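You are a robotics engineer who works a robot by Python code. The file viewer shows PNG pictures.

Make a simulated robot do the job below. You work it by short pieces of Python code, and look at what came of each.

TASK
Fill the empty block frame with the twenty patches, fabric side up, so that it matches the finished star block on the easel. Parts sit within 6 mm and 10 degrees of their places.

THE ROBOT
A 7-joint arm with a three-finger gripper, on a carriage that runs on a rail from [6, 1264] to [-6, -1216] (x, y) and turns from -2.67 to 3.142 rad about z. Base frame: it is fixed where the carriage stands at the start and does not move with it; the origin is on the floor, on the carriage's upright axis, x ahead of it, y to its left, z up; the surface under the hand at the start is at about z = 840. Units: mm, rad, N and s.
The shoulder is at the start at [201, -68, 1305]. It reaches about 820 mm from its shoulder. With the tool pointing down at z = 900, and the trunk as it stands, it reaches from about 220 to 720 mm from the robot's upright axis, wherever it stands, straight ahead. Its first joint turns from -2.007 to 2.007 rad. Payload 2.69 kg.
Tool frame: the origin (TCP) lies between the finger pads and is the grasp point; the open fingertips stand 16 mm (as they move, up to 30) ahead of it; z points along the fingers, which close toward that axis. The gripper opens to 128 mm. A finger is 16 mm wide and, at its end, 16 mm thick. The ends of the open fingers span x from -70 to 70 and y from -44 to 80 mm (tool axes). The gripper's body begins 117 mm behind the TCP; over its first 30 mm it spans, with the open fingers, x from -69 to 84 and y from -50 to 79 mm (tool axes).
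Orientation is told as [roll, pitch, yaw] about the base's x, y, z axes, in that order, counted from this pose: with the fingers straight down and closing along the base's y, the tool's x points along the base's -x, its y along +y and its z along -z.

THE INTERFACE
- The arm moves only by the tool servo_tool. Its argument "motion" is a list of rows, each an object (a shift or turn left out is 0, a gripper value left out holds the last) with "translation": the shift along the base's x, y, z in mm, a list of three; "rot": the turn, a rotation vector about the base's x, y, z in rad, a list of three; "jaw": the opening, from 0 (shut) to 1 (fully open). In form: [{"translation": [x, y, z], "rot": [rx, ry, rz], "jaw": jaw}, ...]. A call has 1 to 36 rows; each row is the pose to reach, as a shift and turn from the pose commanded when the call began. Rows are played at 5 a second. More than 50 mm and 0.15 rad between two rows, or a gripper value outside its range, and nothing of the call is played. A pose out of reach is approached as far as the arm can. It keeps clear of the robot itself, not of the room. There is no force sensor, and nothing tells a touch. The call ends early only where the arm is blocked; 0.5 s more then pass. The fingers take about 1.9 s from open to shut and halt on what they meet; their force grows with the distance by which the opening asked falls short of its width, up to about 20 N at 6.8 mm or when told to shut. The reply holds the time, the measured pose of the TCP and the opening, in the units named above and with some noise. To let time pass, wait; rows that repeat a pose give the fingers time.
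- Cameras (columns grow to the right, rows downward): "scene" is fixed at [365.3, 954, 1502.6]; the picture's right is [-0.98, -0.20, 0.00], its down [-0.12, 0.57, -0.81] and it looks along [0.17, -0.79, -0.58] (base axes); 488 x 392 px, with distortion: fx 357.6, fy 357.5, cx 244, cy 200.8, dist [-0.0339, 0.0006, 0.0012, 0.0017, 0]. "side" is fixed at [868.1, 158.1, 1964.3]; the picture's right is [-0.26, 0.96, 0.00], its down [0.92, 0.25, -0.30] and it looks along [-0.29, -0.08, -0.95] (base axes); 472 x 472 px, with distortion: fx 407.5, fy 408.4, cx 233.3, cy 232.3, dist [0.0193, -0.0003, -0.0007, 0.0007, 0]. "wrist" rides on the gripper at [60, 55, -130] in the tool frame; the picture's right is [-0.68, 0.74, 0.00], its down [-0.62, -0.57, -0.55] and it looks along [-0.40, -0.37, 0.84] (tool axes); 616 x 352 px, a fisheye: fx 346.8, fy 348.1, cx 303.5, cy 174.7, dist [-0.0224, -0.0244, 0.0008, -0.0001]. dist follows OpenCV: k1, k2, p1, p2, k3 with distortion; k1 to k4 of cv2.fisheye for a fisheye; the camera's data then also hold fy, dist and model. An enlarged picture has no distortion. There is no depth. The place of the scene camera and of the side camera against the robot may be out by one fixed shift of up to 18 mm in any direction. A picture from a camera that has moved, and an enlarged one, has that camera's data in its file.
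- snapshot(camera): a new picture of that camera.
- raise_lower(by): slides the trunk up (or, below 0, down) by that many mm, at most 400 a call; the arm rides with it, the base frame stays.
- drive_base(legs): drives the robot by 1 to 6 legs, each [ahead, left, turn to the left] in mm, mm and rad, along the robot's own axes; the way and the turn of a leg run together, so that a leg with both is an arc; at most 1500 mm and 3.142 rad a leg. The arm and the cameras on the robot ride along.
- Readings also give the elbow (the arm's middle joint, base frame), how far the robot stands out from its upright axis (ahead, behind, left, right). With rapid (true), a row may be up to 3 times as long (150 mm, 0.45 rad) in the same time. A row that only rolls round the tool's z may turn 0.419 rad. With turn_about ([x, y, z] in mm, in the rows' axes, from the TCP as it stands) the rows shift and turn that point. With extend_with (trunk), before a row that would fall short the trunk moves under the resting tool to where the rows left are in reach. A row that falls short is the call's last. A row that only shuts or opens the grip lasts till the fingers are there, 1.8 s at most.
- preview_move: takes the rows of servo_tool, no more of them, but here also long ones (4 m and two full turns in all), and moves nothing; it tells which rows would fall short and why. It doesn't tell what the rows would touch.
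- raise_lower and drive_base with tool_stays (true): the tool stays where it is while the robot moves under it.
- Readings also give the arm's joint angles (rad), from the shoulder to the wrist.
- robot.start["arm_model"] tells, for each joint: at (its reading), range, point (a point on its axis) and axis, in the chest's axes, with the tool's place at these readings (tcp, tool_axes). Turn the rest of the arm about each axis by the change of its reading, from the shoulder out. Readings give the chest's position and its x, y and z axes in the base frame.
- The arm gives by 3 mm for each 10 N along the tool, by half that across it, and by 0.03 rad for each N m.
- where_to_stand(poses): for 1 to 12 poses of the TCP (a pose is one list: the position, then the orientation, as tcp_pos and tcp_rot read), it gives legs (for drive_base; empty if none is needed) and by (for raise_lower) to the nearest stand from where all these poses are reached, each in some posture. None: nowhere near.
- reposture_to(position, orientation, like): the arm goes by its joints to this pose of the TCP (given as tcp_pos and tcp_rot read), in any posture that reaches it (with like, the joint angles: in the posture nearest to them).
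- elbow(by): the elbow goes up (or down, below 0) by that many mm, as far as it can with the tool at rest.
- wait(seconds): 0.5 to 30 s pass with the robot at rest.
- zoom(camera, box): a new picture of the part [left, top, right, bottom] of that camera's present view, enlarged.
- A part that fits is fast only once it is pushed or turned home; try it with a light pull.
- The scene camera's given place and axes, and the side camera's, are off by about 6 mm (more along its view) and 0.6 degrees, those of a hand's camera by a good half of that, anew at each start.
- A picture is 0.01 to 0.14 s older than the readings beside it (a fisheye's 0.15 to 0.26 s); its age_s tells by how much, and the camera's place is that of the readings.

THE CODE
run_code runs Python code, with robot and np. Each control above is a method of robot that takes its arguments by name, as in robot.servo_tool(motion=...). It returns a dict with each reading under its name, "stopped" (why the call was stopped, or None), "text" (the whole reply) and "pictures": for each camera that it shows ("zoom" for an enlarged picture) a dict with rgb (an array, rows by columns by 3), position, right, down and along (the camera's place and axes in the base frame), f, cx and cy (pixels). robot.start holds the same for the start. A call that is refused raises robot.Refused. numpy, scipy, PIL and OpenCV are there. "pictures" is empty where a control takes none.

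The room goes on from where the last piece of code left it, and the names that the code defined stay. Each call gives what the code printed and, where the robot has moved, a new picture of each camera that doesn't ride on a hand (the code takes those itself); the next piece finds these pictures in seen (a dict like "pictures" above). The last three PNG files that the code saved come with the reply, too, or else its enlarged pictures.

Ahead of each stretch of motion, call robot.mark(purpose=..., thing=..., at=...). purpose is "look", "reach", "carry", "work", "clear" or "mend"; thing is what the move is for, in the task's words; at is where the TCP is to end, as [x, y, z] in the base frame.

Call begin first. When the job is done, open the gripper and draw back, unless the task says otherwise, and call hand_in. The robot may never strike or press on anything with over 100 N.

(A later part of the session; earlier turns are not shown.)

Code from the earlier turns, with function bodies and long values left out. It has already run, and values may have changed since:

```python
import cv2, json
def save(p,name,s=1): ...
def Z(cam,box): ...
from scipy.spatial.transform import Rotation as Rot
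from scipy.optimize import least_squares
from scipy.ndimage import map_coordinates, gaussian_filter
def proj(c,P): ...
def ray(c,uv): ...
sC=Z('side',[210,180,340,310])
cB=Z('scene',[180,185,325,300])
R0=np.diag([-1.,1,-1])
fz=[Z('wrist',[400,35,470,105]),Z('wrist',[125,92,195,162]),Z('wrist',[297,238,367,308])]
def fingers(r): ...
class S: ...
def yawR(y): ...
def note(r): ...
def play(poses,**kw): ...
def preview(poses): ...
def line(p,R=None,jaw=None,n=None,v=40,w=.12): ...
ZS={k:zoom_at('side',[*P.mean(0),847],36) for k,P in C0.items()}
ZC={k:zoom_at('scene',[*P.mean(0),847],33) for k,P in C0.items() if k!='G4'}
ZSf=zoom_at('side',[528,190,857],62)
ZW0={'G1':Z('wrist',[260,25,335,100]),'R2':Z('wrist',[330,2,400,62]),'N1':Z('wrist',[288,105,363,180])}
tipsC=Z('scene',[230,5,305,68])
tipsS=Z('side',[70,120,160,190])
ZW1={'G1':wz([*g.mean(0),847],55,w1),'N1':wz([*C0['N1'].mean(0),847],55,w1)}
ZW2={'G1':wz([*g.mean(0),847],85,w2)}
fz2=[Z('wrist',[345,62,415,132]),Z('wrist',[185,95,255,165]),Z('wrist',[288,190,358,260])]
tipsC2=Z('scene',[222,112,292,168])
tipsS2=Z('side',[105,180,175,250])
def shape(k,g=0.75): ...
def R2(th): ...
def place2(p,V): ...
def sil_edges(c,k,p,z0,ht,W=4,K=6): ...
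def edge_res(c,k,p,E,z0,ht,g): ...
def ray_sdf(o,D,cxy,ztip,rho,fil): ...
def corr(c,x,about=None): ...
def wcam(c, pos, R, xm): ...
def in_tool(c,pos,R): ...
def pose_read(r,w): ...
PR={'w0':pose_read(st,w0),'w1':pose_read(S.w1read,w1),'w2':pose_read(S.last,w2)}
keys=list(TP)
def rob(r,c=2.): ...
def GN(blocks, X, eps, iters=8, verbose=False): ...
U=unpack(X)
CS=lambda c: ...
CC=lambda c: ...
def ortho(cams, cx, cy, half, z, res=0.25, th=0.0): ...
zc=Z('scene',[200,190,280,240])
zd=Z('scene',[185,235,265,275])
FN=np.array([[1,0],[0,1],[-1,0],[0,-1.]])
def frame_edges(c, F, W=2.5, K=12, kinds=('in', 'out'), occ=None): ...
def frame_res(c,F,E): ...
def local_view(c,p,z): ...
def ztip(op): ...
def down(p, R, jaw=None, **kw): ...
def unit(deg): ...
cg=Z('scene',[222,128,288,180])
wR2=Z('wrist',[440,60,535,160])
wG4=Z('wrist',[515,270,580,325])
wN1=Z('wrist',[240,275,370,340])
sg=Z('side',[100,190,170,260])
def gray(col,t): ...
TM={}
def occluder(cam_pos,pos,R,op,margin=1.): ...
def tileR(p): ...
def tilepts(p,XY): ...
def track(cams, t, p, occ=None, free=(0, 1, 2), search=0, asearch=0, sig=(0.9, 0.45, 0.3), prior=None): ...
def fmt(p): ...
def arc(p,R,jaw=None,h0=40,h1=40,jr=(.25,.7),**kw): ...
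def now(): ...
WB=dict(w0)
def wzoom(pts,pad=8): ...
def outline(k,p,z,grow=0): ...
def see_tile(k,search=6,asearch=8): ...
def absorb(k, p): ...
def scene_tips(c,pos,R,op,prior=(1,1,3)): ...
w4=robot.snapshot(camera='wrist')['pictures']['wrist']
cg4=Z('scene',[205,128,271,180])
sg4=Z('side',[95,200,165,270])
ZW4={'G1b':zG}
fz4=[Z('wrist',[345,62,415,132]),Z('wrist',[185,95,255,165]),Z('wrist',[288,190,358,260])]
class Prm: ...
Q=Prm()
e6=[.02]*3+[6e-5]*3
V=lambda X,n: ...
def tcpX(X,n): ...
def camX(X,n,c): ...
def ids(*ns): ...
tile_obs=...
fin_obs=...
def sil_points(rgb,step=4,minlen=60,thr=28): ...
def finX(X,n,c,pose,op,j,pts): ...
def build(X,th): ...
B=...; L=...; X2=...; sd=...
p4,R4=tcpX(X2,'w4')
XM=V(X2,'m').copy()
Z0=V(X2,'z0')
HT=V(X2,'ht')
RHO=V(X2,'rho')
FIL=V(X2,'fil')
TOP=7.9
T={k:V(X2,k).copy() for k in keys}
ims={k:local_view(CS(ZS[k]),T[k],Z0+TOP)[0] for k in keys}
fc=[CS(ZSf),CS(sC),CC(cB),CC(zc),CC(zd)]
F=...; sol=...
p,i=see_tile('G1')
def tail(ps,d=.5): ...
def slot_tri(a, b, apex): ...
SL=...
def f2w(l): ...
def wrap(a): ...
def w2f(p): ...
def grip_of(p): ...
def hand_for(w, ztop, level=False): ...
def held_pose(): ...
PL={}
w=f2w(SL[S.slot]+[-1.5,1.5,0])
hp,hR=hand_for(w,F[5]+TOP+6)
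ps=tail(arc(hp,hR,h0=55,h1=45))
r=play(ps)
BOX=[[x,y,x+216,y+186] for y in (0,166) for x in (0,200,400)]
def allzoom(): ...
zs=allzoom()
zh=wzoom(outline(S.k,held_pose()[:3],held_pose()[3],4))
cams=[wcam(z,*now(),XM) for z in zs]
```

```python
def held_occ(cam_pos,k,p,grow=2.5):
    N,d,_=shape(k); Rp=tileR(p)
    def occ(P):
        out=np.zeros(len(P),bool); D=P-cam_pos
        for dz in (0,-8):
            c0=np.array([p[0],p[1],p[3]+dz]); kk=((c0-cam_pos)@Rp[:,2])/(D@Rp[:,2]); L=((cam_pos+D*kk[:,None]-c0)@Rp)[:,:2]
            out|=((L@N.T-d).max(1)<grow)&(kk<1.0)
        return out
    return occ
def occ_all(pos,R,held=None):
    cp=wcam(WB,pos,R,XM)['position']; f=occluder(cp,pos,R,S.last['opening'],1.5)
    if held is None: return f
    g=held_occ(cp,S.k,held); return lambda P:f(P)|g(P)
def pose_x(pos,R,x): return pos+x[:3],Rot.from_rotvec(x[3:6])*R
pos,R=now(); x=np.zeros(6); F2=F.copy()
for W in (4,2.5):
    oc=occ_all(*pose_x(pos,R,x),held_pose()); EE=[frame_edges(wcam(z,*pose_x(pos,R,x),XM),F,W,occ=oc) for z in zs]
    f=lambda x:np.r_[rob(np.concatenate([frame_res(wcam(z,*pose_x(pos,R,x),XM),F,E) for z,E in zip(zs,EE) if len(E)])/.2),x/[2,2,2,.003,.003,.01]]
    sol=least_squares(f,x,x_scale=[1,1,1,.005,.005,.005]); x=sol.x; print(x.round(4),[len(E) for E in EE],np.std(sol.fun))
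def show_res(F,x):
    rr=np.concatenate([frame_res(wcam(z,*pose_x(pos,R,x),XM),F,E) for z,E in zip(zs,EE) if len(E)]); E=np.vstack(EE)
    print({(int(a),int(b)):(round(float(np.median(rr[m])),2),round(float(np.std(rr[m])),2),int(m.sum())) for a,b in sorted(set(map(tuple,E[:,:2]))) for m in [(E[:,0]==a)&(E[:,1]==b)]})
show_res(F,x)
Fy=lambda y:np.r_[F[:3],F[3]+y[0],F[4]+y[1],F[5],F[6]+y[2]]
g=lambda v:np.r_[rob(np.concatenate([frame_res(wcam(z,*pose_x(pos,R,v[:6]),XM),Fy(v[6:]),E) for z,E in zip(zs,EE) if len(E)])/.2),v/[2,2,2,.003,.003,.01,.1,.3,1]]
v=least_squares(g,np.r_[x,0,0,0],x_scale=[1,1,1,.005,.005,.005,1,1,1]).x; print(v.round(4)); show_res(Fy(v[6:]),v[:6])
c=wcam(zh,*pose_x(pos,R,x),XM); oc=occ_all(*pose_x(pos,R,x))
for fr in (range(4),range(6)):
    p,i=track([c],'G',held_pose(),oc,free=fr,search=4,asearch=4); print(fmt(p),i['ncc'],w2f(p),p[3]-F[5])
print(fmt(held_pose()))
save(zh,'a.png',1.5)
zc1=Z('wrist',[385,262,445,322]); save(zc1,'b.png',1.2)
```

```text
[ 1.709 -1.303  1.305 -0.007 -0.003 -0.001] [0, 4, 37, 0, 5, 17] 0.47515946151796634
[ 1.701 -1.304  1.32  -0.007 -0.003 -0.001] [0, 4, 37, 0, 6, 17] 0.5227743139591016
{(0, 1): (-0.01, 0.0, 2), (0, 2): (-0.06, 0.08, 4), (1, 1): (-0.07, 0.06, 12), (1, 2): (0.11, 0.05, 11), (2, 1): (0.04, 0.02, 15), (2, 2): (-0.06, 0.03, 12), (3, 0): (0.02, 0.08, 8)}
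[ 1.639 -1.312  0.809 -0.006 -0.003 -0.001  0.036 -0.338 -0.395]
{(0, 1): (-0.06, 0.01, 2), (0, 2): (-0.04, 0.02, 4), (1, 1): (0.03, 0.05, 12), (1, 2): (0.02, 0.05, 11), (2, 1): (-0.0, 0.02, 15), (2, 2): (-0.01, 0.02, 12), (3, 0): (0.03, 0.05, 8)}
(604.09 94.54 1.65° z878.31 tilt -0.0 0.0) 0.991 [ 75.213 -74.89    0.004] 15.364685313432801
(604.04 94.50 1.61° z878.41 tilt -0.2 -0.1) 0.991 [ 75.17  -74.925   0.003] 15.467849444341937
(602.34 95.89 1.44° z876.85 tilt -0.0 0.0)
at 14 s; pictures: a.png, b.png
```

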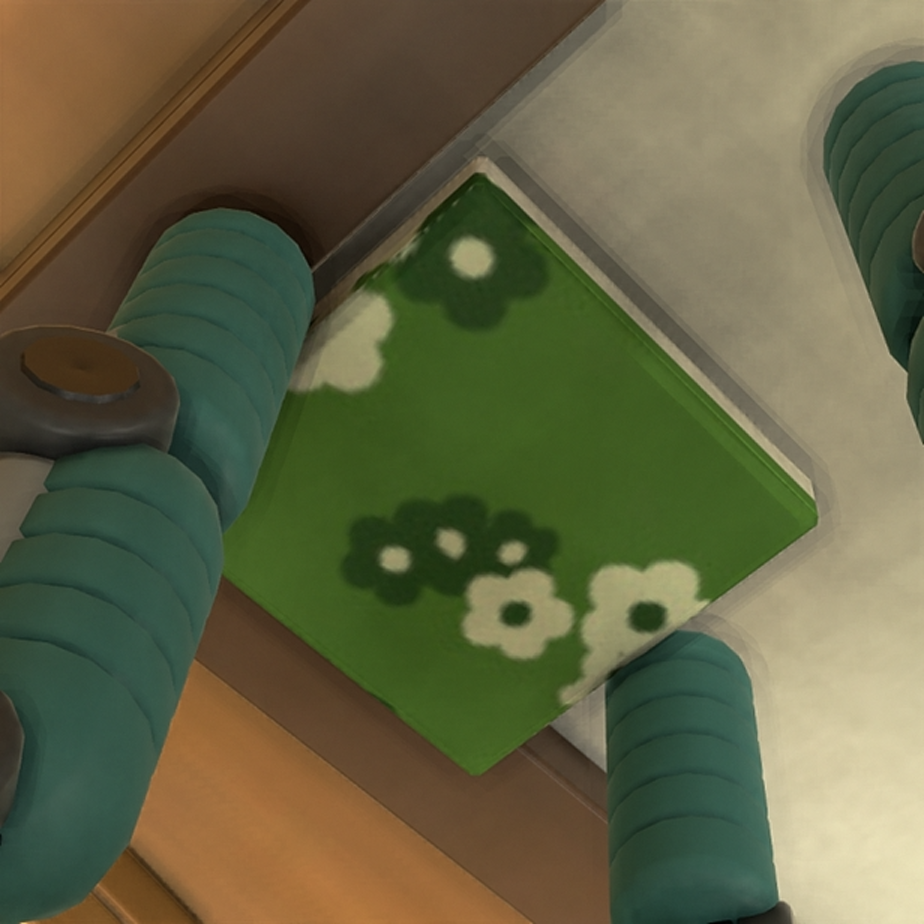

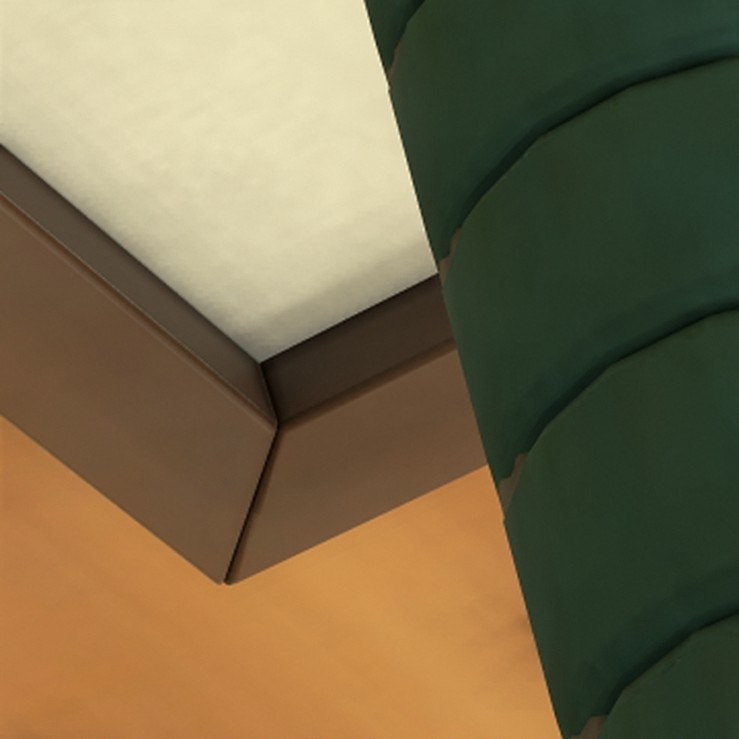

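```python
def frame_res(c,F,E):
    Nw=FN@R2(F[2]).T; i=E[:,0].astype(int); kd=E[:,1]; D=ray(c,E[:,2:]); z=np.where(kd==1,F[6],F[5])
    P=c['position']+D*((z-c['position'][2])/D[:,2])[:,None]
    ph=np.arctan(abs((D[:,:2]*Nw[i]).sum(1)/D[:,2])); sh=F[7]*(1-(1-np.sin(ph))/np.cos(ph))
    return ((P[:,:2]-F[:2])*Nw[i]).sum(1)-np.where(kd==2,F[4]-sh,np.where(kd==0,F[3]+sh,F[3]))
F=np.r_[F[:7],.8]
oc=occ_all(*pose_x(pos,R,x),held_pose()); EE=[frame_edges(wcam(z,*pose_x(pos,R,x),XM),F,2.5,K=24,occ=oc) for z in zs]
EF=[frame_edges(c,F,3) for c in fc]
def g(v):
    Fv=v[6:14]
    a=[frame_res(wcam(z,*pose_x(pos,R,v[:6]),XM),Fv,E)/.1 for z,E in zip(zs,EE) if len(E)]+[frame_res(c,Fv,E)/.3 for c,E in zip(fc,EF) if len(E)]
    return np.r_[rob(np.concatenate(a)),v[:6]/[2,2,2,.004,.004,.01],(Fv[7]-.8)/.5]
sol=least_squares(g,np.r_[x,F],x_scale=[1,1,1,.005,.005,.005,1,1,.005,1,1,1,1,1]); v=sol.x; print(v.round(4),np.std(sol.fun)); print(np.sqrt(np.diag(np.linalg.inv(sol.jac.T@sol.jac))))
show_res(v[6:],v[:6])
c=wcam(zh,*pose_x(pos,R,v[:6]),XM); oc=occ_all(*pose_x(pos,R,v[:6]))
p,i=track([c],'G',p,oc,free=range(6)); F=v[6:].copy(); print(fmt(p),i['ncc'],w2f(p),p[3]-F[5],F[5]-Z0,F[6]-Z0)
# check by the scene camera
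cs=Z('scene',[192,172,258,224]); save(cs,'a.png',2.5)
print(scene_tips(cs,*pose_x(pos,R,v[:6]),58.2,prior=(.3,.3,3)))
```

```text
[  1.622  -1.411   1.187  -0.005  -0.003  -0.001 526.981 167.527   0.025 100.101 119.646 863.583 855.758   1.119] 0.4899543030583699
[0.075 0.06  0.062 0.    0.    0.    0.028 0.03  0.    0.031 0.041 0.117 0.049 0.24 ]
{(0, 1): (-0.0, 0.01, 4), (0, 2): (-0.01, 0.01, 10), (1, 1): (-0.01, 0.05, 24), (1, 2): (0.02, 0.06, 23), (2, 1): (0.02, 0.01, 30), (2, 2): (-0.02, 0.02, 26), (3, 0): (0.01, 0.05, 18)}
(603.96 94.42 1.58° z878.28 tilt -0.1 -0.1) 0.991 [ 75.118 -75.027   0.002] 14.694747357092297 21.44814982557989 13.623073798331347
(array([ 0.247,  0.017, -1.74 ]), [29, 41, 33])
at 14 s; pictures: a.png
```

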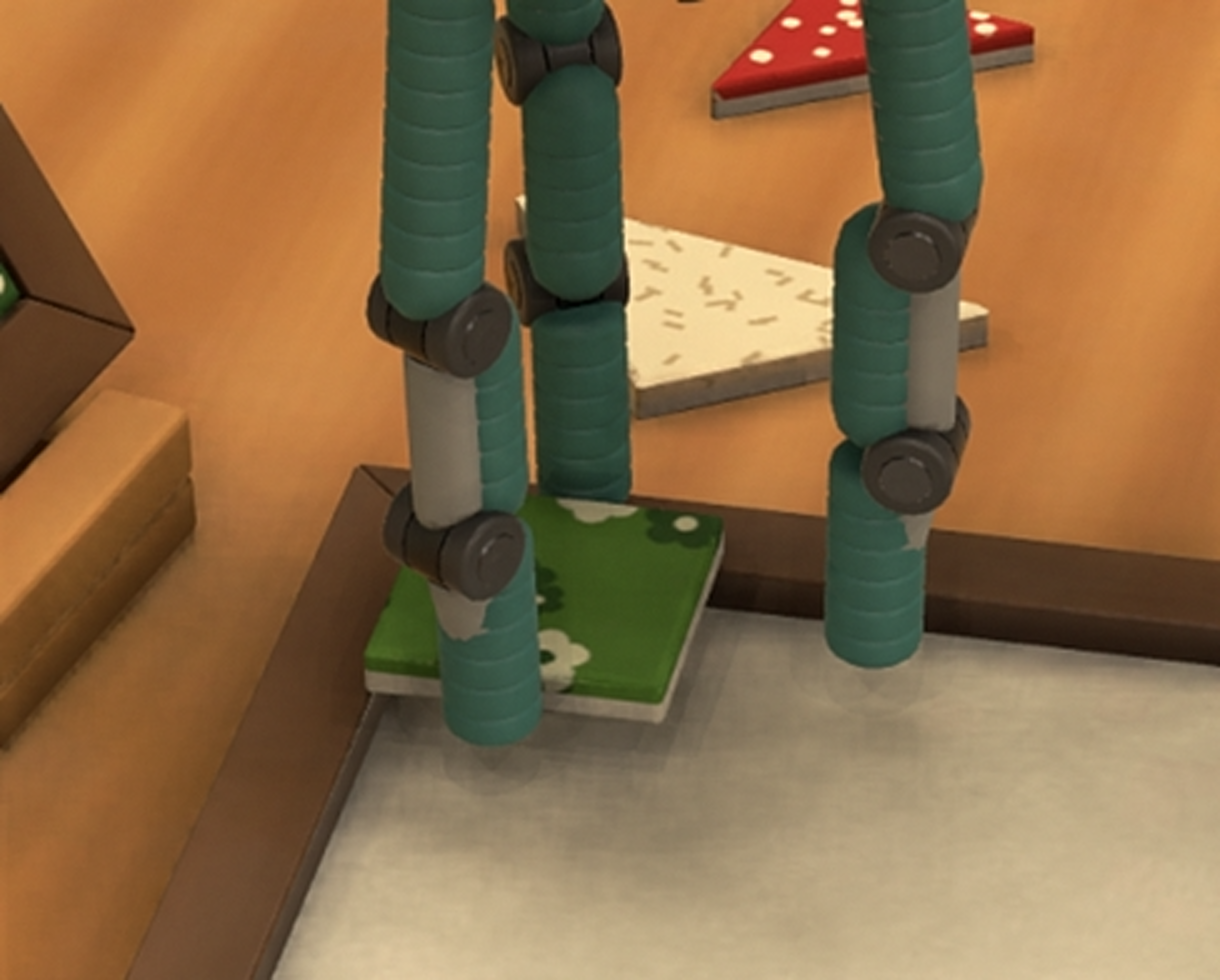

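```python
print([(p_[0]-S.pos).round(1).tolist() for p_ in ps[-7:]])
def locate(held=None,zs=None,verbose=True,Ws=(4,2.2)):
    zs=zs or allzoom(); pos,R=now(); x=np.zeros(6)
    for W in Ws:
        oc=occ_all(*pose_x(pos,R,x),held); EE=[frame_edges(wcam(z,*pose_x(pos,R,x),XM),F,W,K=24,occ=oc) for z in zs]
        f=lambda x:np.r_[rob(np.concatenate([frame_res(wcam(z,*pose_x(pos,R,x),XM),F,E) for z,E in zip(zs,EE) if len(E)])/.12),x/[2,2,2,.004,.004,.01]]
        sol=least_squares(f,x,x_scale=[1,1,1,.005,.005,.005]); x=sol.x
    rr=np.concatenate([frame_res(wcam(z,*pose_x(pos,R,x),XM),F,E) for z,E in zip(zs,EE) if len(E)]); E=np.vstack(EE)
    if verbose: print('locate',x.round(3),{(int(a),int(b)):(round(float(np.median(rr[m])),2),int(m.sum())) for a,b in sorted(set(map(tuple,E[:,:2]))) for m in [(E[:,0]==a)&(E[:,1]==b)]})
    S.zs=zs; return pose_x(pos,R,x)
old=pose_x(pos,R,v[:6])
r=robot.wait(seconds=0.5); note(r)
pos1,R1=locate(held_pose()); print(pos1-old[0],(R1*old[1].inv()).as_rotvec(),pos1-S.pos,(R1*S.R.inv()).as_rotvec())
zh=wzoom(outline(S.k,p[:3],p[3],4)); c=wcam(zh,pos1,R1,XM)
p,i=track([c],'G',p,occ_all(pos1,R1),free=range(6),search=4,asearch=2); print(fmt(p),i['ncc'],w2f(p),p[3]-F[5])
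cs=Z('scene',[192,172,258,224]); print(scene_tips(cs,pos1,R1,58.2,prior=(.3,.3,3)))
```

```text
[[8.6, -79.9, 27.3], [5.2, -48.1, 25.1], [2.1, -19.7, 20.0], [0.2, -2.1, 9.8], [0.0, -0.1, 0.5], [0.0, 0.0, 0.0], [0.0, 0.0, 0.0]]
t 14.1 cmd [586.2  95.7 900.1] read-cmd [ 0.5  0.1 -0.4] [ 0.002  0.003 -0.   ] open 58.2 q [ 0.17 -0.48  0.8   1.74 -0.18  0.7  -1.46] stopped None
locate [ 1.838 -0.691  0.357  0.002 -0.001  0.   ] {(0, 1): (0.0, 4), (0, 2): (-0.0, 8), (1, 1): (-0.0, 24), (1, 2): (-0.0, 23), (2, 1): (0.02, 30), (2, 2): (-0.02, 26), (3, 0): (0.0, 18)}
[ 0.217  0.72  -0.831] [0.008 0.002 0.001] [ 0.64  -0.445  1.149] [ 0.004  0.002 -0.   ]
(604.03 95.32 1.66° z877.62 tilt 0.3 0.1) 0.991 [ 75.206 -74.122   0.004] 14.040401891162105
(array([-0.113, -0.121, -0.02 ]), [29, 41, 32])
at 14 s; pictures: scene, side, 170_zoom.png, 171_zoom.png, 172_zoom.png
```

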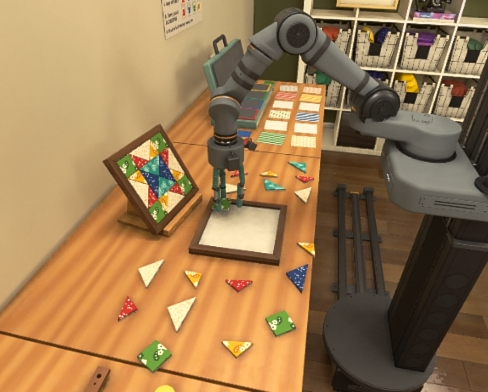

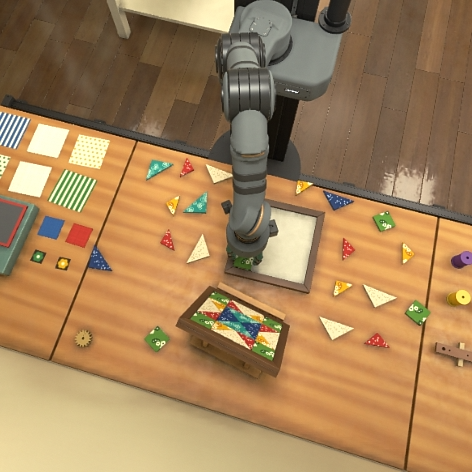

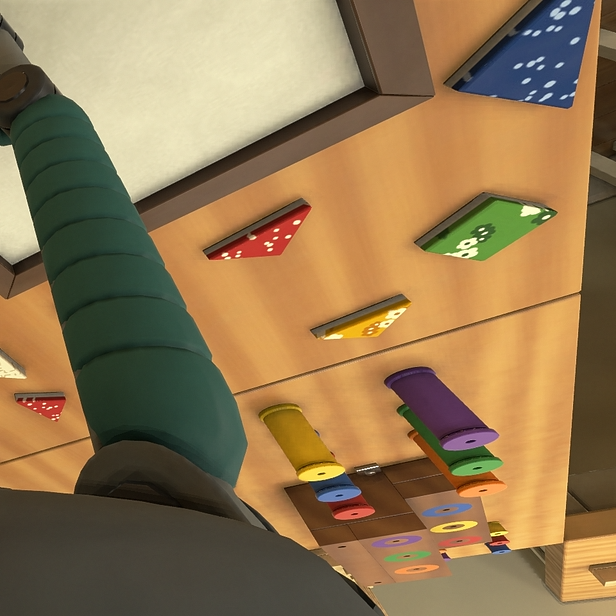

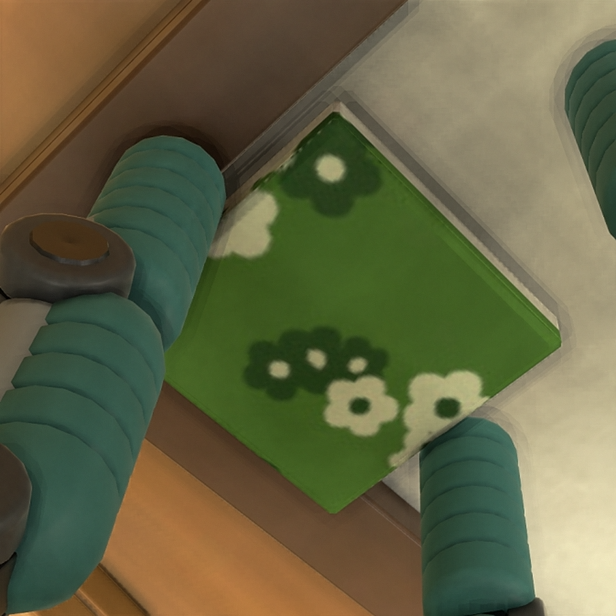

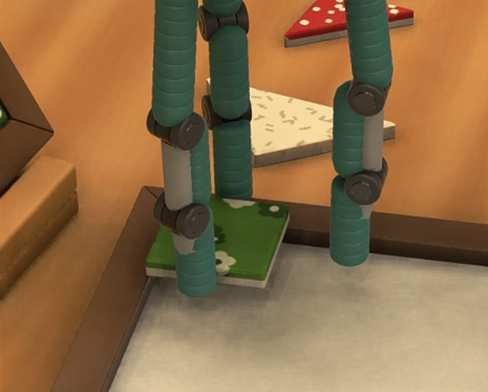

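```python
def tail(ps,n=3):
    return ps+[ps[-1]]*n
def see_held(show=True):
    h=held_pose(); pos1,R1=locate(h); S.err=pos1-S.pos; S.Rm=R1; h=held_pose()
    zh=wzoom(outline(S.k,h[:3],h[3],4)); c=wcam(zh,pos1,R1,XM)
    p,i=track([c],S.k[0],h,occ_all(pos1,R1),free=range(6),search=4,asearch=6); grip_of(p); S.z=zh
    tips=(pos1+R1.apply((R0@np.c_[fingers(S.last['opening']/2+8),np.full(3,ztip(S.last['opening']))].T).T))[:,2]; S.tips=tips
    d=w2f(p)-SL[S.slot]; print('held',S.k,'off slot %.2f %.2f %.2f°'%(d[0],d[1],np.degrees(wrap(d[2]))),'top over wall %.2f'%(p[3]-F[5]),'tilt',np.degrees(p[4:]).round(1),'ncc',i['ncc'],i['area'],'tips over wall',(tips-F[5]).round(2),'err',S.err.round(2))
    return p
S.err=pos1-S.pos; grip_of(p)
tipz=pos1[2]-ztip(58.2); drop=tipz-(F[5]+.7); print(drop)
hp,hR=hand_for(f2w(SL[S.slot]+[.2,-.2,0]),p[3]-drop)
r=play(tail(down(hp,hR,v=6,acc=3,vend=1,v0=2)))
p=see_held(); save(S.z,'a.png',1.3)
```

```text
7.396567961114897
t 15.4 cmd [586.2  94.7 892.7] read-cmd [-1.  -0.1  1.2] [-0.002 -0.     0.002] open 58.2 q [ 0.17 -0.48  0.81  1.74 -0.18  0.68 -1.45] stopped None
locate [-0.586 -0.763  1.32   0.002 -0.001  0.001] {(0, 1): (0.01, 4), (0, 2): (-0.0, 10), (1, 1): (-0.02, 24), (1, 2): (0.04, 22), (2, 1): (0.02, 31), (2, 2): (-0.02, 27), (3, 0): (0.01, 19)}
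held G1 off slot -0.22 -0.98 0.19° top over wall 7.87 tilt [-0.1  0.1] ncc 0.99 1846 tips over wall [1.98 2.04 2.04] err [ 0.05 -1.21  2.47]
at 15 s; pictures: scene, side, a.png
```

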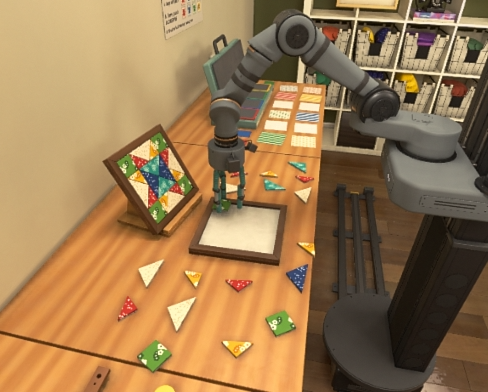

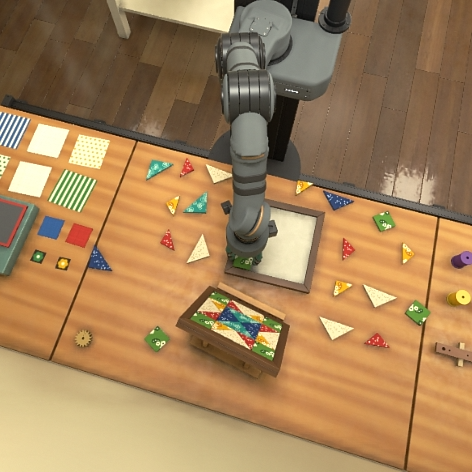

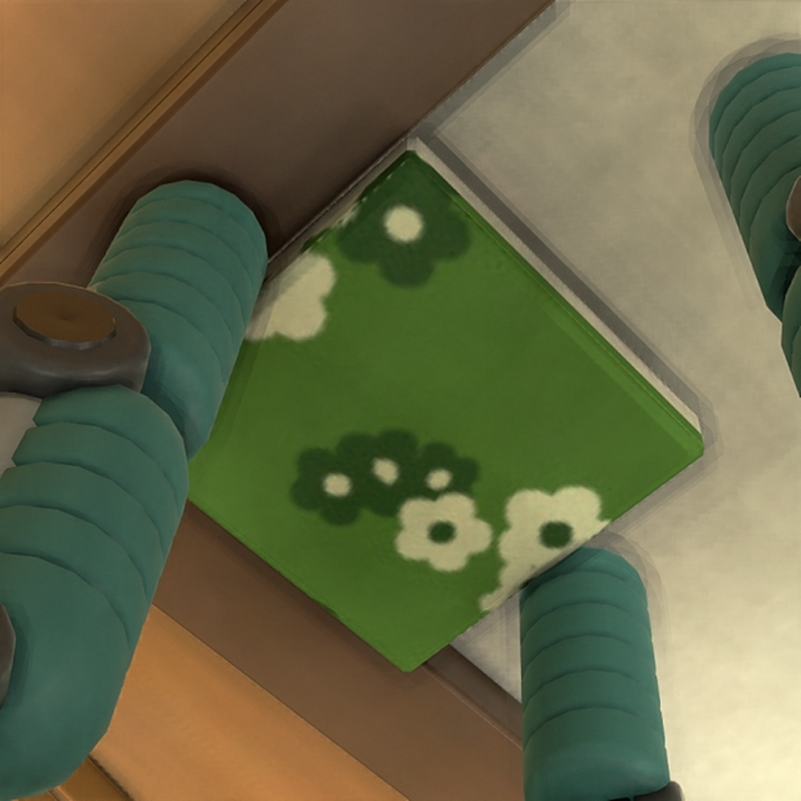

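```python
r=play(tail([(S.pos+[-.4,1.5,0],S.R,S.jaw)]))
p=see_held(); save(S.z,'a.png',1.3)
```

```text
t 16.3 cmd [585.8  96.2 892.7] read-cmd [ 0.8 -0.7 -0.2] [0.    0.    0.002] open 58.2 q [ 0.16 -0.48  0.81  1.74 -0.18  0.68 -1.44] stopped None
locate [-0.285  0.995 -1.304  0.     0.    -0.   ] {(0, 1): (0.0, 4), (0, 2): (-0.0, 8), (1, 1): (-0.0, 24), (1, 2): (0.01, 22), (2, 1): (0.02, 30), (2, 2): (-0.02, 26), (3, 0): (-0.0, 18)}
held G1 off slot -0.91 1.52 0.09° top over wall 6.64 tilt [-0.1  0.2] ncc 0.989 1847 tips over wall [0.72 0.7  0.73] err [-0.23 -0.21  1.17]
at 16 s; pictures: scene, side, a.png
```

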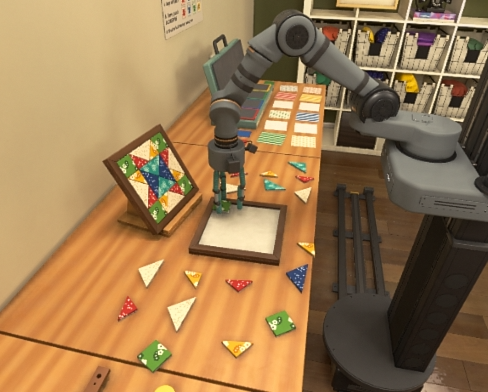

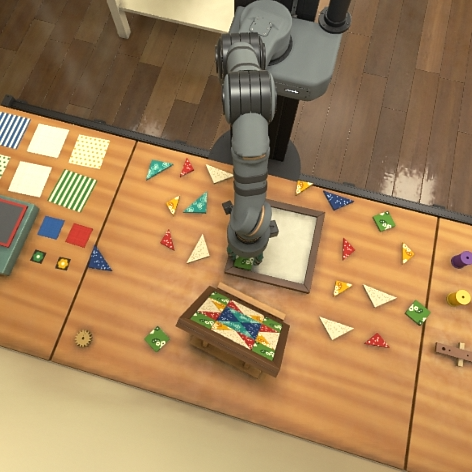

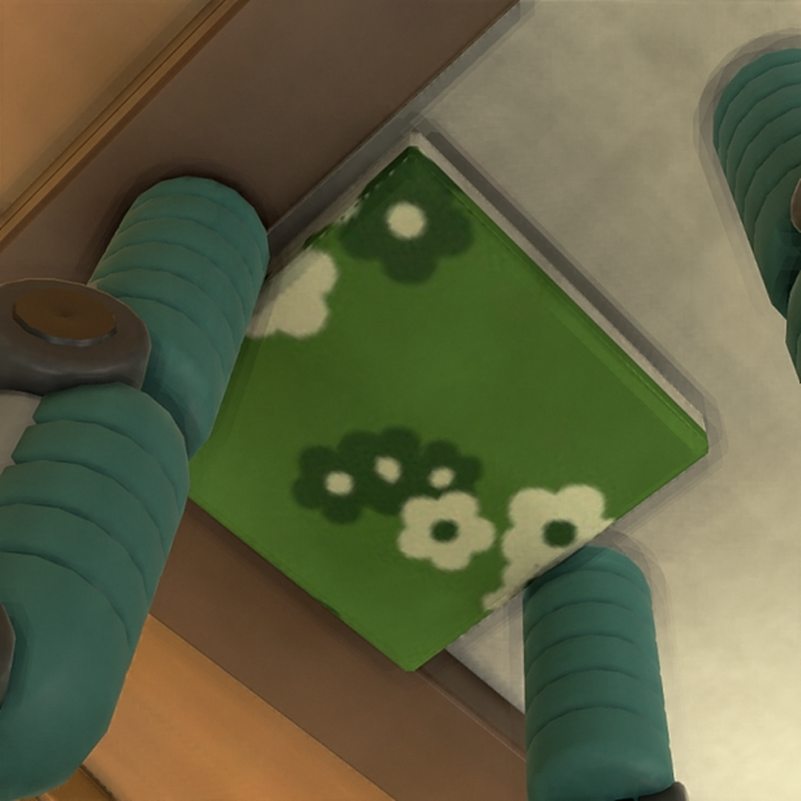

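```python
hp,hR=hand_for(f2w(SL[S.slot]+[.2,-.2,0]),p[3]); print(hp-S.pos)
r=play(tail([(hp,hR,S.jaw)]))
p=see_held()
robot.mark(purpose='clear',thing='green square patch',at=[float(v) for v in S.pos+S.err])
r=play([(S.pos,S.R,66/128)])
def see_placed(slots,pos1,R1,held=None,upd=True,search=3):
    oc=occ_all(pos1,R1,held); out={}
    for s in slots:
        w=PL[s]; u=proj(wcam(WB,pos1,R1,XM),outline(s,w,F[6]+TOP))
        if u[:,1].max()<25 or u[:,1].min()>330 or u[:,0].max()<25 or u[:,0].min()>590: continue
        z=wzoom(outline(s,w,F[6]+TOP,3)); c=wcam(z,pos1,R1,XM)
        p,i=track([c],s[0],[*w,F[6]+TOP],oc,search=search,asearch=4)
        if i['ncc']<.8: print('  ',s,'not seen',i['ncc'],i['area']); continue
        p6,i6=track([c],s[0],p,oc,free=range(6),sig=(.4,.3))
        d=w2f(p)-SL[s]; print('  ',s,'off slot %.2f %.2f %.2f°'%(d[0],d[1],np.degrees(wrap(d[2]))),'ncc',i['ncc'],i['area'],'| free: dz %.2f'%(p6[3]-F[6]-TOP),'tilt',np.degrees(p6[4:]).round(1),i6['ncc'])
        out[s]=(p,i,p6); S.z=z
        if upd and i['ncc']>.93 and i['area']>350: PL[s]=p[:3].copy()
    return out
PL[S.slot]=p[:3].copy()
pos1,R1=locate(np.r_[p[:3],F[6]+TOP,0,0]); print(pos1-S.pos); o=see_placed([S.slot],pos1,R1); save(S.z,'a.png',1.4)
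```

```text
[ 1.156 -1.663  0.   ]
t 17.2 cmd [587.   94.6 892.7] read-cmd [ 0.5 -1.1 -0.1] [0.    0.    0.003] open 58.2 q [ 0.17 -0.48  0.82  1.74 -0.18  0.68 -1.45] stopped None
locate [ 0.559 -0.526  0.284  0.    -0.     0.001] {(0, 1): (0.0, 4), (0, 2): (-0.01, 9), (1, 1): (-0.0, 24), (1, 2): (0.03, 23), (2, 1): (0.02, 31), (2, 2): (-0.02, 27), (3, 0): (0.0, 18)}
held G1 off slot 0.82 -0.66 0.17° top over wall 6.80 tilt [-0.   0.1] ncc 0.989 1847 tips over wall [0.99 0.99 1.02] err [ 0.33 -0.74  1.45]
t 17.8 cmd [587.   94.6 892.7] read-cmd [ 0.5 -1.2 -0. ] [0.    0.    0.003] open 66.1 q [ 0.17 -0.48  0.82  1.74 -0.18  0.68 -1.45] stopped None
locate [ 0.016 -0.098  0.009  0.    -0.     0.   ] {(0, 1): (-0.01, 5), (0, 2): (0.0, 11), (1, 1): (-0.02, 22), (1, 2): (0.02, 22), (2, 1): (0.02, 31), (2, 2): (-0.02, 27), (3, 0): (-0.0, 18)}
[ 0.344 -0.838  1.459]
   G_TR off slot 0.61 -0.73 0.12° ncc 0.991 1967 | free: dz -0.03 tilt [0.4 0.1] 0.991
at 18 s; pictures: scene, side, a.png
```

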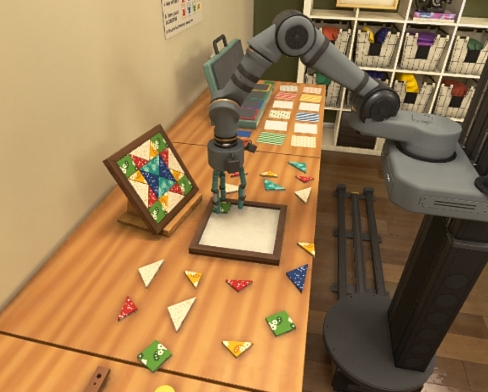

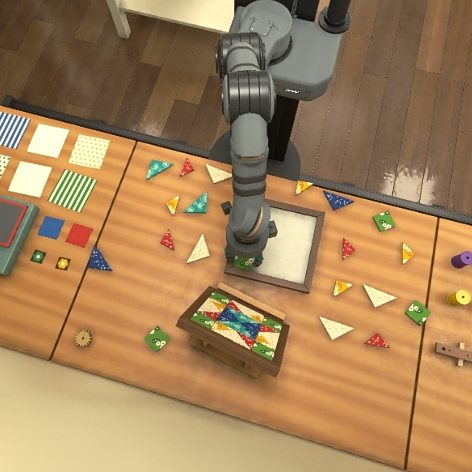

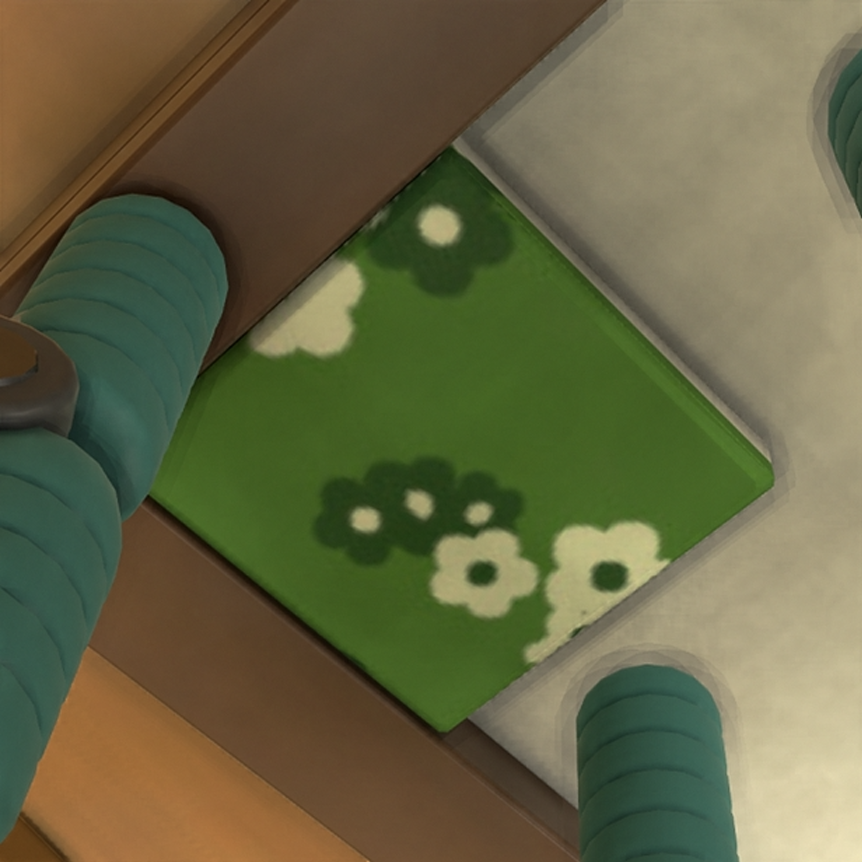

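```python
PLAN=[('G3','G_TL',410),('G2','G_BL',410),('C4','C_top',410),('C3','C_left',410),('Y4','Y_top',410),('R3','R_top',410),('R4','R_left',410),('Y2','Y_left',410),('Y3','Y_bottom',410),('N2','N_left',410)]
def grasp_xy(k,p,yaw):
    if k[0]=='G': return p[:2]+18.0*unit(90+yaw)
    return p[:2]+R2(p[2])@[21.25 if k[0] in 'CTN' else 15.05,0]
def plan_yaws(plan,y0):
    best={y0:(0,[])}
    for k,s,by in plan:
        w=f2w(SL[s]); th=np.degrees(T[k][2]); turn=np.degrees(wrap(w[2]-T[k][2])); nb={}
        for y in (th+90*np.arange(-5,6) if k[0]=='G' else th+90+120*np.arange(-4,5)):
            for tn in ([turn] if abs(turn)<165 else [turn,turn-360*np.sign(turn)]):
                a=grasp_xy(k,T[k],y); b=grasp_xy(k,w,y+tn); pen=0
                for q_,yy in ((a,y),(b,y+tn)):
                    D=yy-np.degrees(np.arctan2(q_[1]-by,q_[0]-60)); pen+=max(0,D-120)*10+max(0,-145-D)*10
                c,l=min(((c+max(abs(y-y1),45)+.2*abs(y-y1)+abs(tn)+pen,l) for y1,(c,l) in best.items()),key=lambda a:a[0]); nb[y+tn]=(c,l+[(k,round(y,1),round(y+tn,1))])
        best=nb
    return min(best.values(),key=lambda a:a[0])
def cur_yaw(): return float(S.R.as_euler('xyz',degrees=True)[2])
c_,YP=plan_yaws(PLAN,cur_yaw()); print(c_,[(k,float(a),float(b)) for k,a,b in YP])
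YAW={k:(a,b) for k,a,b in YP}
def poly_dist(P,V):
    A=V; B=np.roll(V,-1,0); e=B-A; t=np.clip(((P-A)*e).sum(1)/(e*e).sum(1),0,1); return np.linalg.norm(A+t[:,None]*e-P,axis=1).min()
OPEN={'G':(73,54.5),'C':(56,37),'T':(56,37),'N':(56,37),'R':(44,24.6),'Y':(44,24.6)}
def finger_room(k,yaw,others):
    g=grasp_xy(k,T[k],yaw); r=OPEN[k[0]][0]/2+8; Vs=[place2(T[o],shape(o)[2]) for o in others if o!=k]+[place2(F[:3],np.array([[1,1],[-1,1],[-1,-1],[1,-1.]])*120)]
    return min(poly_dist(g+r*unit(90+yaw+120*j),V_)-8 for j in range(3) for V_ in Vs)
print({k:round(finger_room(k,YAW[k][0],keys),1) for k in YAW})
up=S.pos+[0,0,50]
robot.mark(purpose='clear',thing='green square patch',at=[float(v) for v in up+S.err])
r=play(line(up,v=25))
g=np.r_[grasp_xy('G3',T['G3'],YAW['G3'][0]),Z0+2.3+29.7]
robot.mark(purpose='reach',thing='green square patch',at=[float(v) for v in g])
before=np.array(r['tcp_pos']); r=robot.drive_base(legs=[[0,410,0]]); print(r['text'])
```

```text
1403.9341186002587 [('G3', 62.3, -88.6), ('G2', -54.2, 1.4), ('C4', 86.8, -88.6), ('C3', -37.2, -118.6), ('Y4', -44.8, -43.6), ('R3', -50.4, -13.6), ('R4', -82.7, -43.6), ('Y2', -40.0, 46.4), ('Y3', 68.4, 16.4), ('N2', -35.6, -118.6)]
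{'G3': np.float64(18.0), 'G2': np.float64(15.0), 'C4': np.float64(43.3), 'C3': np.float64(40.6), 'Y4': np.float64(39.6), 'R3': np.float64(47.0), 'R4': np.float64(27.8), 'Y2': np.float64(37.7), 'Y3': np.float64(64.3), 'N2': np.float64(24.0)}
t 18.8 cmd [587.   94.6 942.7] read-cmd [ 0.1 -0.4  1.9] [ 0.    -0.002  0.003] open 66.1 q [ 0.16 -0.47  0.69  1.73 -0.22  0.84 -1.5 ] stopped None
t: 21.2
tcp_pos: [588.6, 511.7, 943.3]
tcp_rot: [0.0, 0.004, 1.59]
opening: 66.1
joint angles: [0.159, -0.469, 0.691, 1.73, -0.225, 0.841, -1.496]
elbow: [415.1, 457.3, 1375.4]
trunk travel left (down, up): [-793.0, 197.0]
robot x, y, heading: [-1.8, 413.7, -0.002]
stands out: [641.0, 218.0, 1058.0, 1843.0]
chest position: [2.0, 418.3, 1174.7]
chest axes: [[1.0, 0.0, 0.0001], [0.0, 1.0, -0.0015], [-0.0001, 0.0015, 1.0]]
at 21 s; pictures: scene, side
```

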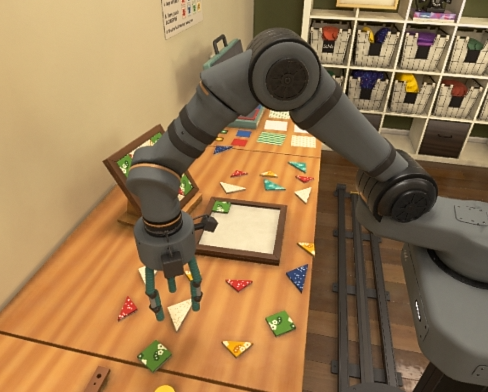

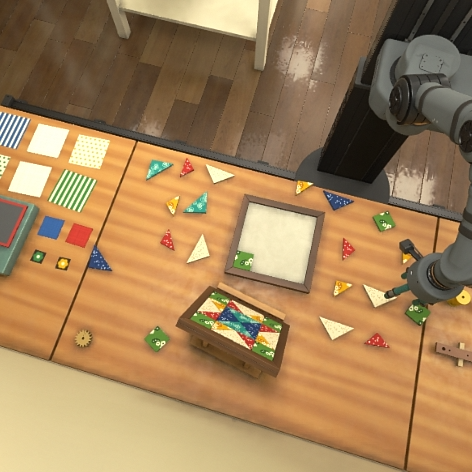

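```python
S.pos=S.pos+[2,417.5,0]; S.last=r
k='G3'; yaw=YAW[k][0]
g=np.r_[grasp_xy(k,T[k],yaw),Z0+2.3+29.7]
r=play(tail(down(g+[0,0,22]-S.err,yawR(yaw),OPEN['G'][0]/128,v=35,acc=14)))
p,i=see_tile(k,8,8); save(S.z,'a.png',1.2)
```

```text
t 23.3 cmd [598.8 592.7 894.7] read-cmd [-0.6 -1.3  1.6] [-0.005  0.001  0.007] open 72.5 q [-0.02 -0.41  0.88  1.57 -0.22  0.81 -0.87] stopped None
G3 seen (615.19 587.68 152.40° z849.66 tilt 0.0 0.0) ncc 0.995 area 2047 d [0.1 4.1] 0.1 dz -0.38
at 23 s; pictures: scene, side, a.png
```

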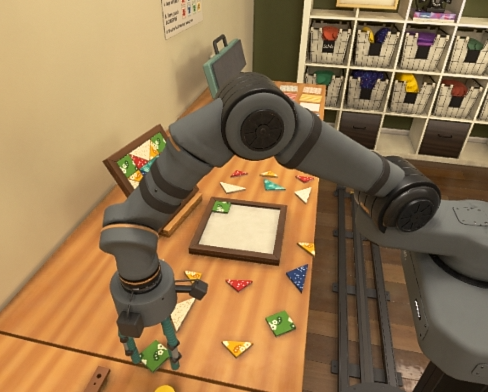

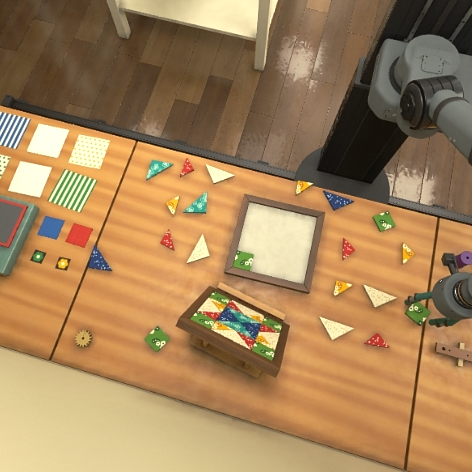

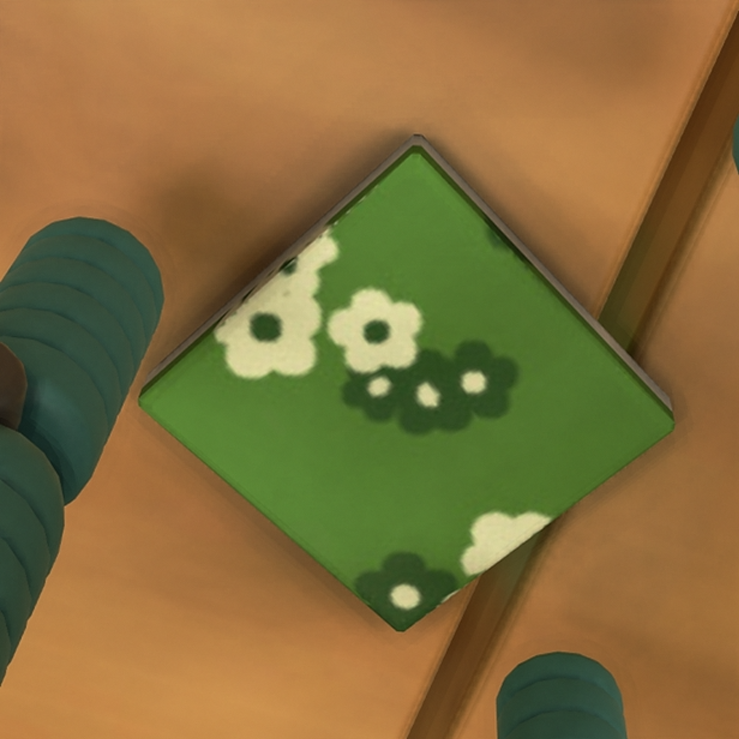

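```python
NAME={'G':'green square patch','C':'cream triangle patch','T':'teal triangle patch','N':'navy triangle patch','R':'red triangle patch','Y':'yellow triangle patch'}
WID={'G':58.3,'C':41,'T':41,'N':41,'R':28.6,'Y':28.6}
TIP=2.2
def near_yaw(k,y):
    per=90 if k[0]=='G' else 120; b=np.degrees(T[k][2])+90; return b+per*np.round((y-b)/per)
def grasp_goal(k): 
    y=near_yaw(k,YAW[k][0]); return np.r_[grasp_xy(k,T[k],y),Z0+TIP+ztip(WID[k[0]])],y
def close_on(k):
    S.k=k; r=play([(S.pos,S.R,OPEN[k[0]][1]/128)])
    p,i=see_tile(k,5,8); grip_of(p)
    ok=abs(r['opening']-WID[k[0]])<2.5 and i['ncc']>.9
    print('grip',S.grip[0].round(2),'tips under top %.2f'%(ztip(r['opening'])+S.grip[0][2]),'OK' if ok else 'NOT OK'); return ok
def gaps(k,l,others):
    # gaps (mm) from patch k at frame-local pose l to the walls and to the placed patches
    N,d,Vv=shape(k); A=place2(l,Vv); NA=N@R2(l[2]).T; out={}
    for j,n in enumerate(FN): out['wall%d'%j]=F[3]-(A@n).max()
    for s in others:
        lb=w2f(PL[s]); Nb,_,Vb=shape(s); Bv=place2(lb,Vb); NB=Nb@R2(lb[2]).T
        out[s]=max([(Bv@n).min()-(A@n).max() for n in NA]+[(A@n).min()-(Bv@n).max() for n in NB])
    return out
def entry_and_goal(k,s,emax=3.2,want=2.6):
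    others=[o for o in PL if o!=s]; c=place2(SL[s],shape(s)[2]).mean(0); outw=np.sign(c)*(abs(c)>.8*abs(c).max())*.3
    gs=np.arange(-1.2,1.21,.1); best=(1e9,)
    near=[o for o,v in gaps(k,SL[s],others).items() if v<8 and not o.startswith('wall')]
    for a in gs:
        for b in gs:
            g=gaps(k,SL[s]+[a,b,0],near); cost=((np.array([a,b])-outw)**2).sum()+sum(8*max(0,(.55 if o.startswith('wall') else 1.2)-v)**2 for o,v in g.items())
            if cost<best[0]: best=(cost,a,b)
    goal=SL[s]+[best[1],best[2],0]; best=(1e9,); gs=np.arange(-emax,emax+.01,.2)
    for a in gs:
        for b in gs:
            if np.hypot(a,b)>emax: continue
            g=gaps(k,goal+[a,b,0],near); cost=.02*(a*a+b*b)+sum(max(0,want-v)**2 for v in g.values())
            if cost<best[0]: best=(cost,a,b)
    ent=goal+[best[1],best[2],0]; sh=lambda l:{o:round(float(v),1) for o,v in gaps(k,l,near).items() if v<5}
    print('goal',(goal-SL[s])[:2].round(2),sh(goal),'entry',(ent-SL[s])[:2].round(2),sh(ent)); return ent,goal
def play_fast(make):
    try: ps=make(.26); return play(ps)
    except robot.Refused as e:
        print('refused:',e); S.slow=True; return play(make(.14))
S.slow=False
def go(make): return play(make(.14)) if S.slow else play_fast(make)
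def carry(k,s,h0=60,h1=42,over=5):
    S.slot=s; ent,goal=entry_and_goal(k,s); hp,hR=hand_for(f2w(ent),F[5]+TOP+over)
    turn=YAW[k][1]-YAW[k][0]; d=np.degrees((hR*S.R.inv()).as_rotvec()[2]); turn=d+360*np.round((turn-d)/360)
    if abs(turn)>179: turn=np.sign(turn)*179; hR=yawR(turn)*S.R
    robot.mark(purpose='carry',thing=NAME[k[0]],at=[float(v) for v in hand_for(f2w(goal),F[5]+6.5)[0]+S.err])
    make=lambda w:tail(arc(hp,hR,h0=h0,h1=h1,w=w,turn=turn))
    pv=preview(make(.14)[:36])
    if 'every row is in reach' not in pv: print(pv); return None
    go(make); return see_held()
absorb(k,p)
g,y=grasp_goal(k)
r=play(tail(down(g-S.err,yawR(y))))
p,i=see_tile(k)
if np.linalg.norm(p[:2]-T[k][:2])<3 and abs(p[3]-Z0-TOP)<1.2 and close_on(k):
    p=carry(k,'G_TL'); save(S.z,'a.png',1.2)
```

```text
t 24.6 cmd [598.9 596.8 872.1] read-cmd [-0.3 -2.6 -0.5] [-0.004  0.003  0.005] open 72.5 q [-0.02 -0.41  0.94  1.56 -0.2   0.75 -0.85] stopped None
G3 seen (615.96 583.77 152.33° z850.12 tilt 0.0 0.0) ncc 0.993 area 2034 d [0.9 0.2] -0.1 dz 0.09
t 25.8 cmd [598.9 596.8 872.1] read-cmd [-0.3 -2.7 -0.4] [-0.005  0.001  0.005] open 57.9 q [-0.02 -0.41  0.94  1.57 -0.2   0.75 -0.85] stopped None
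G3 seen (615.50 583.53 152.43° z850.02 tilt 0.0 0.0) ncc 0.986 area 1858 d [ 0.4 -0.1] 0.0 dz -0.01
grip [  0.13 -18.42 -23.89] tips under top 5.71 OK
goal [0.3 0.3] {'wall0': 0.6, 'wall1': 0.6} entry [-1.7 -1.7] {'wall0': 2.6, 'wall1': 2.6}
refused: row 2 steps farther than a row can; nothing moved
t 30.9 cmd [616.6 248.  898.5] read-cmd [-0.2 -2.1  1.1] [ 0.    -0.002  0.003] open 57.9 q [ 0.18  0.17  0.88  1.54 -0.22  0.83  0.98] stopped None
locate [-0.095  0.864  0.263  0.     0.    -0.004] {(2, 1): (-0.0, 11), (2, 2): (-0.01, 13), (3, 1): (0.0, 4), (3, 2): (-0.01, 3)}
held G3 off slot -1.60 -0.75 -0.48° top over wall 13.31 tilt [-0.3 -0.5] ncc 0.984 1840 tips over wall [7.52 7.44 7.41] err [ 0.12 -3.95  2.09]
at 31 s; pictures: scene, side, a.png
```

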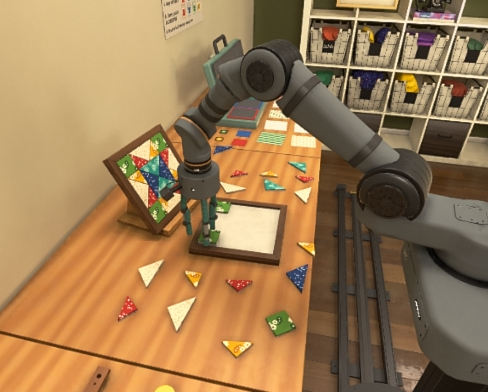

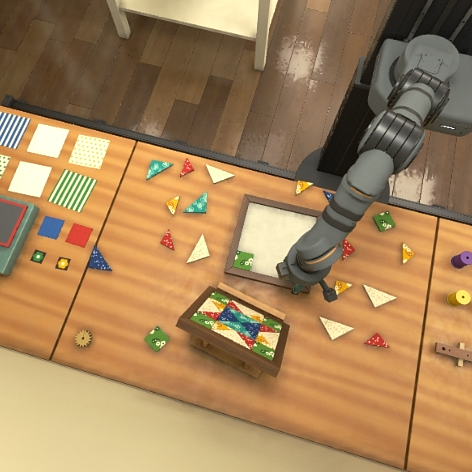

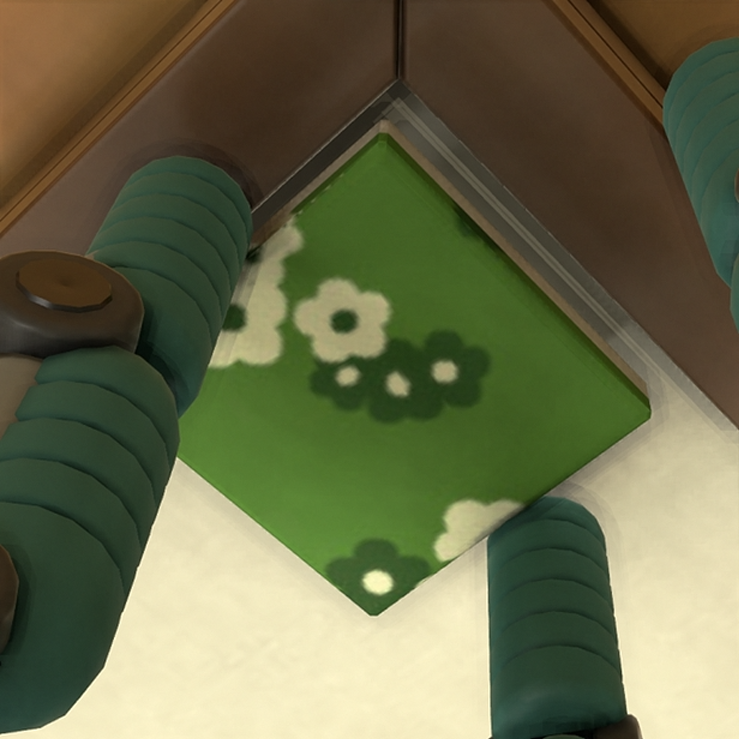

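```python
pos1,R1=S.pos+S.err,S.Rm
cams=[wcam(z,pos1,R1,XM) for z in S.zs]
save(ortho(cams,F[0],F[1],135,F[5],.3,F[2]),'a.png')
save(np.vstack([np.hstack([z['rgb'] for z in S.zs[:3]]),np.hstack([z['rgb'] for z in S.zs[3:]])]),'b.png')
```

```text
at 31 s; pictures: a.png, b.png
```

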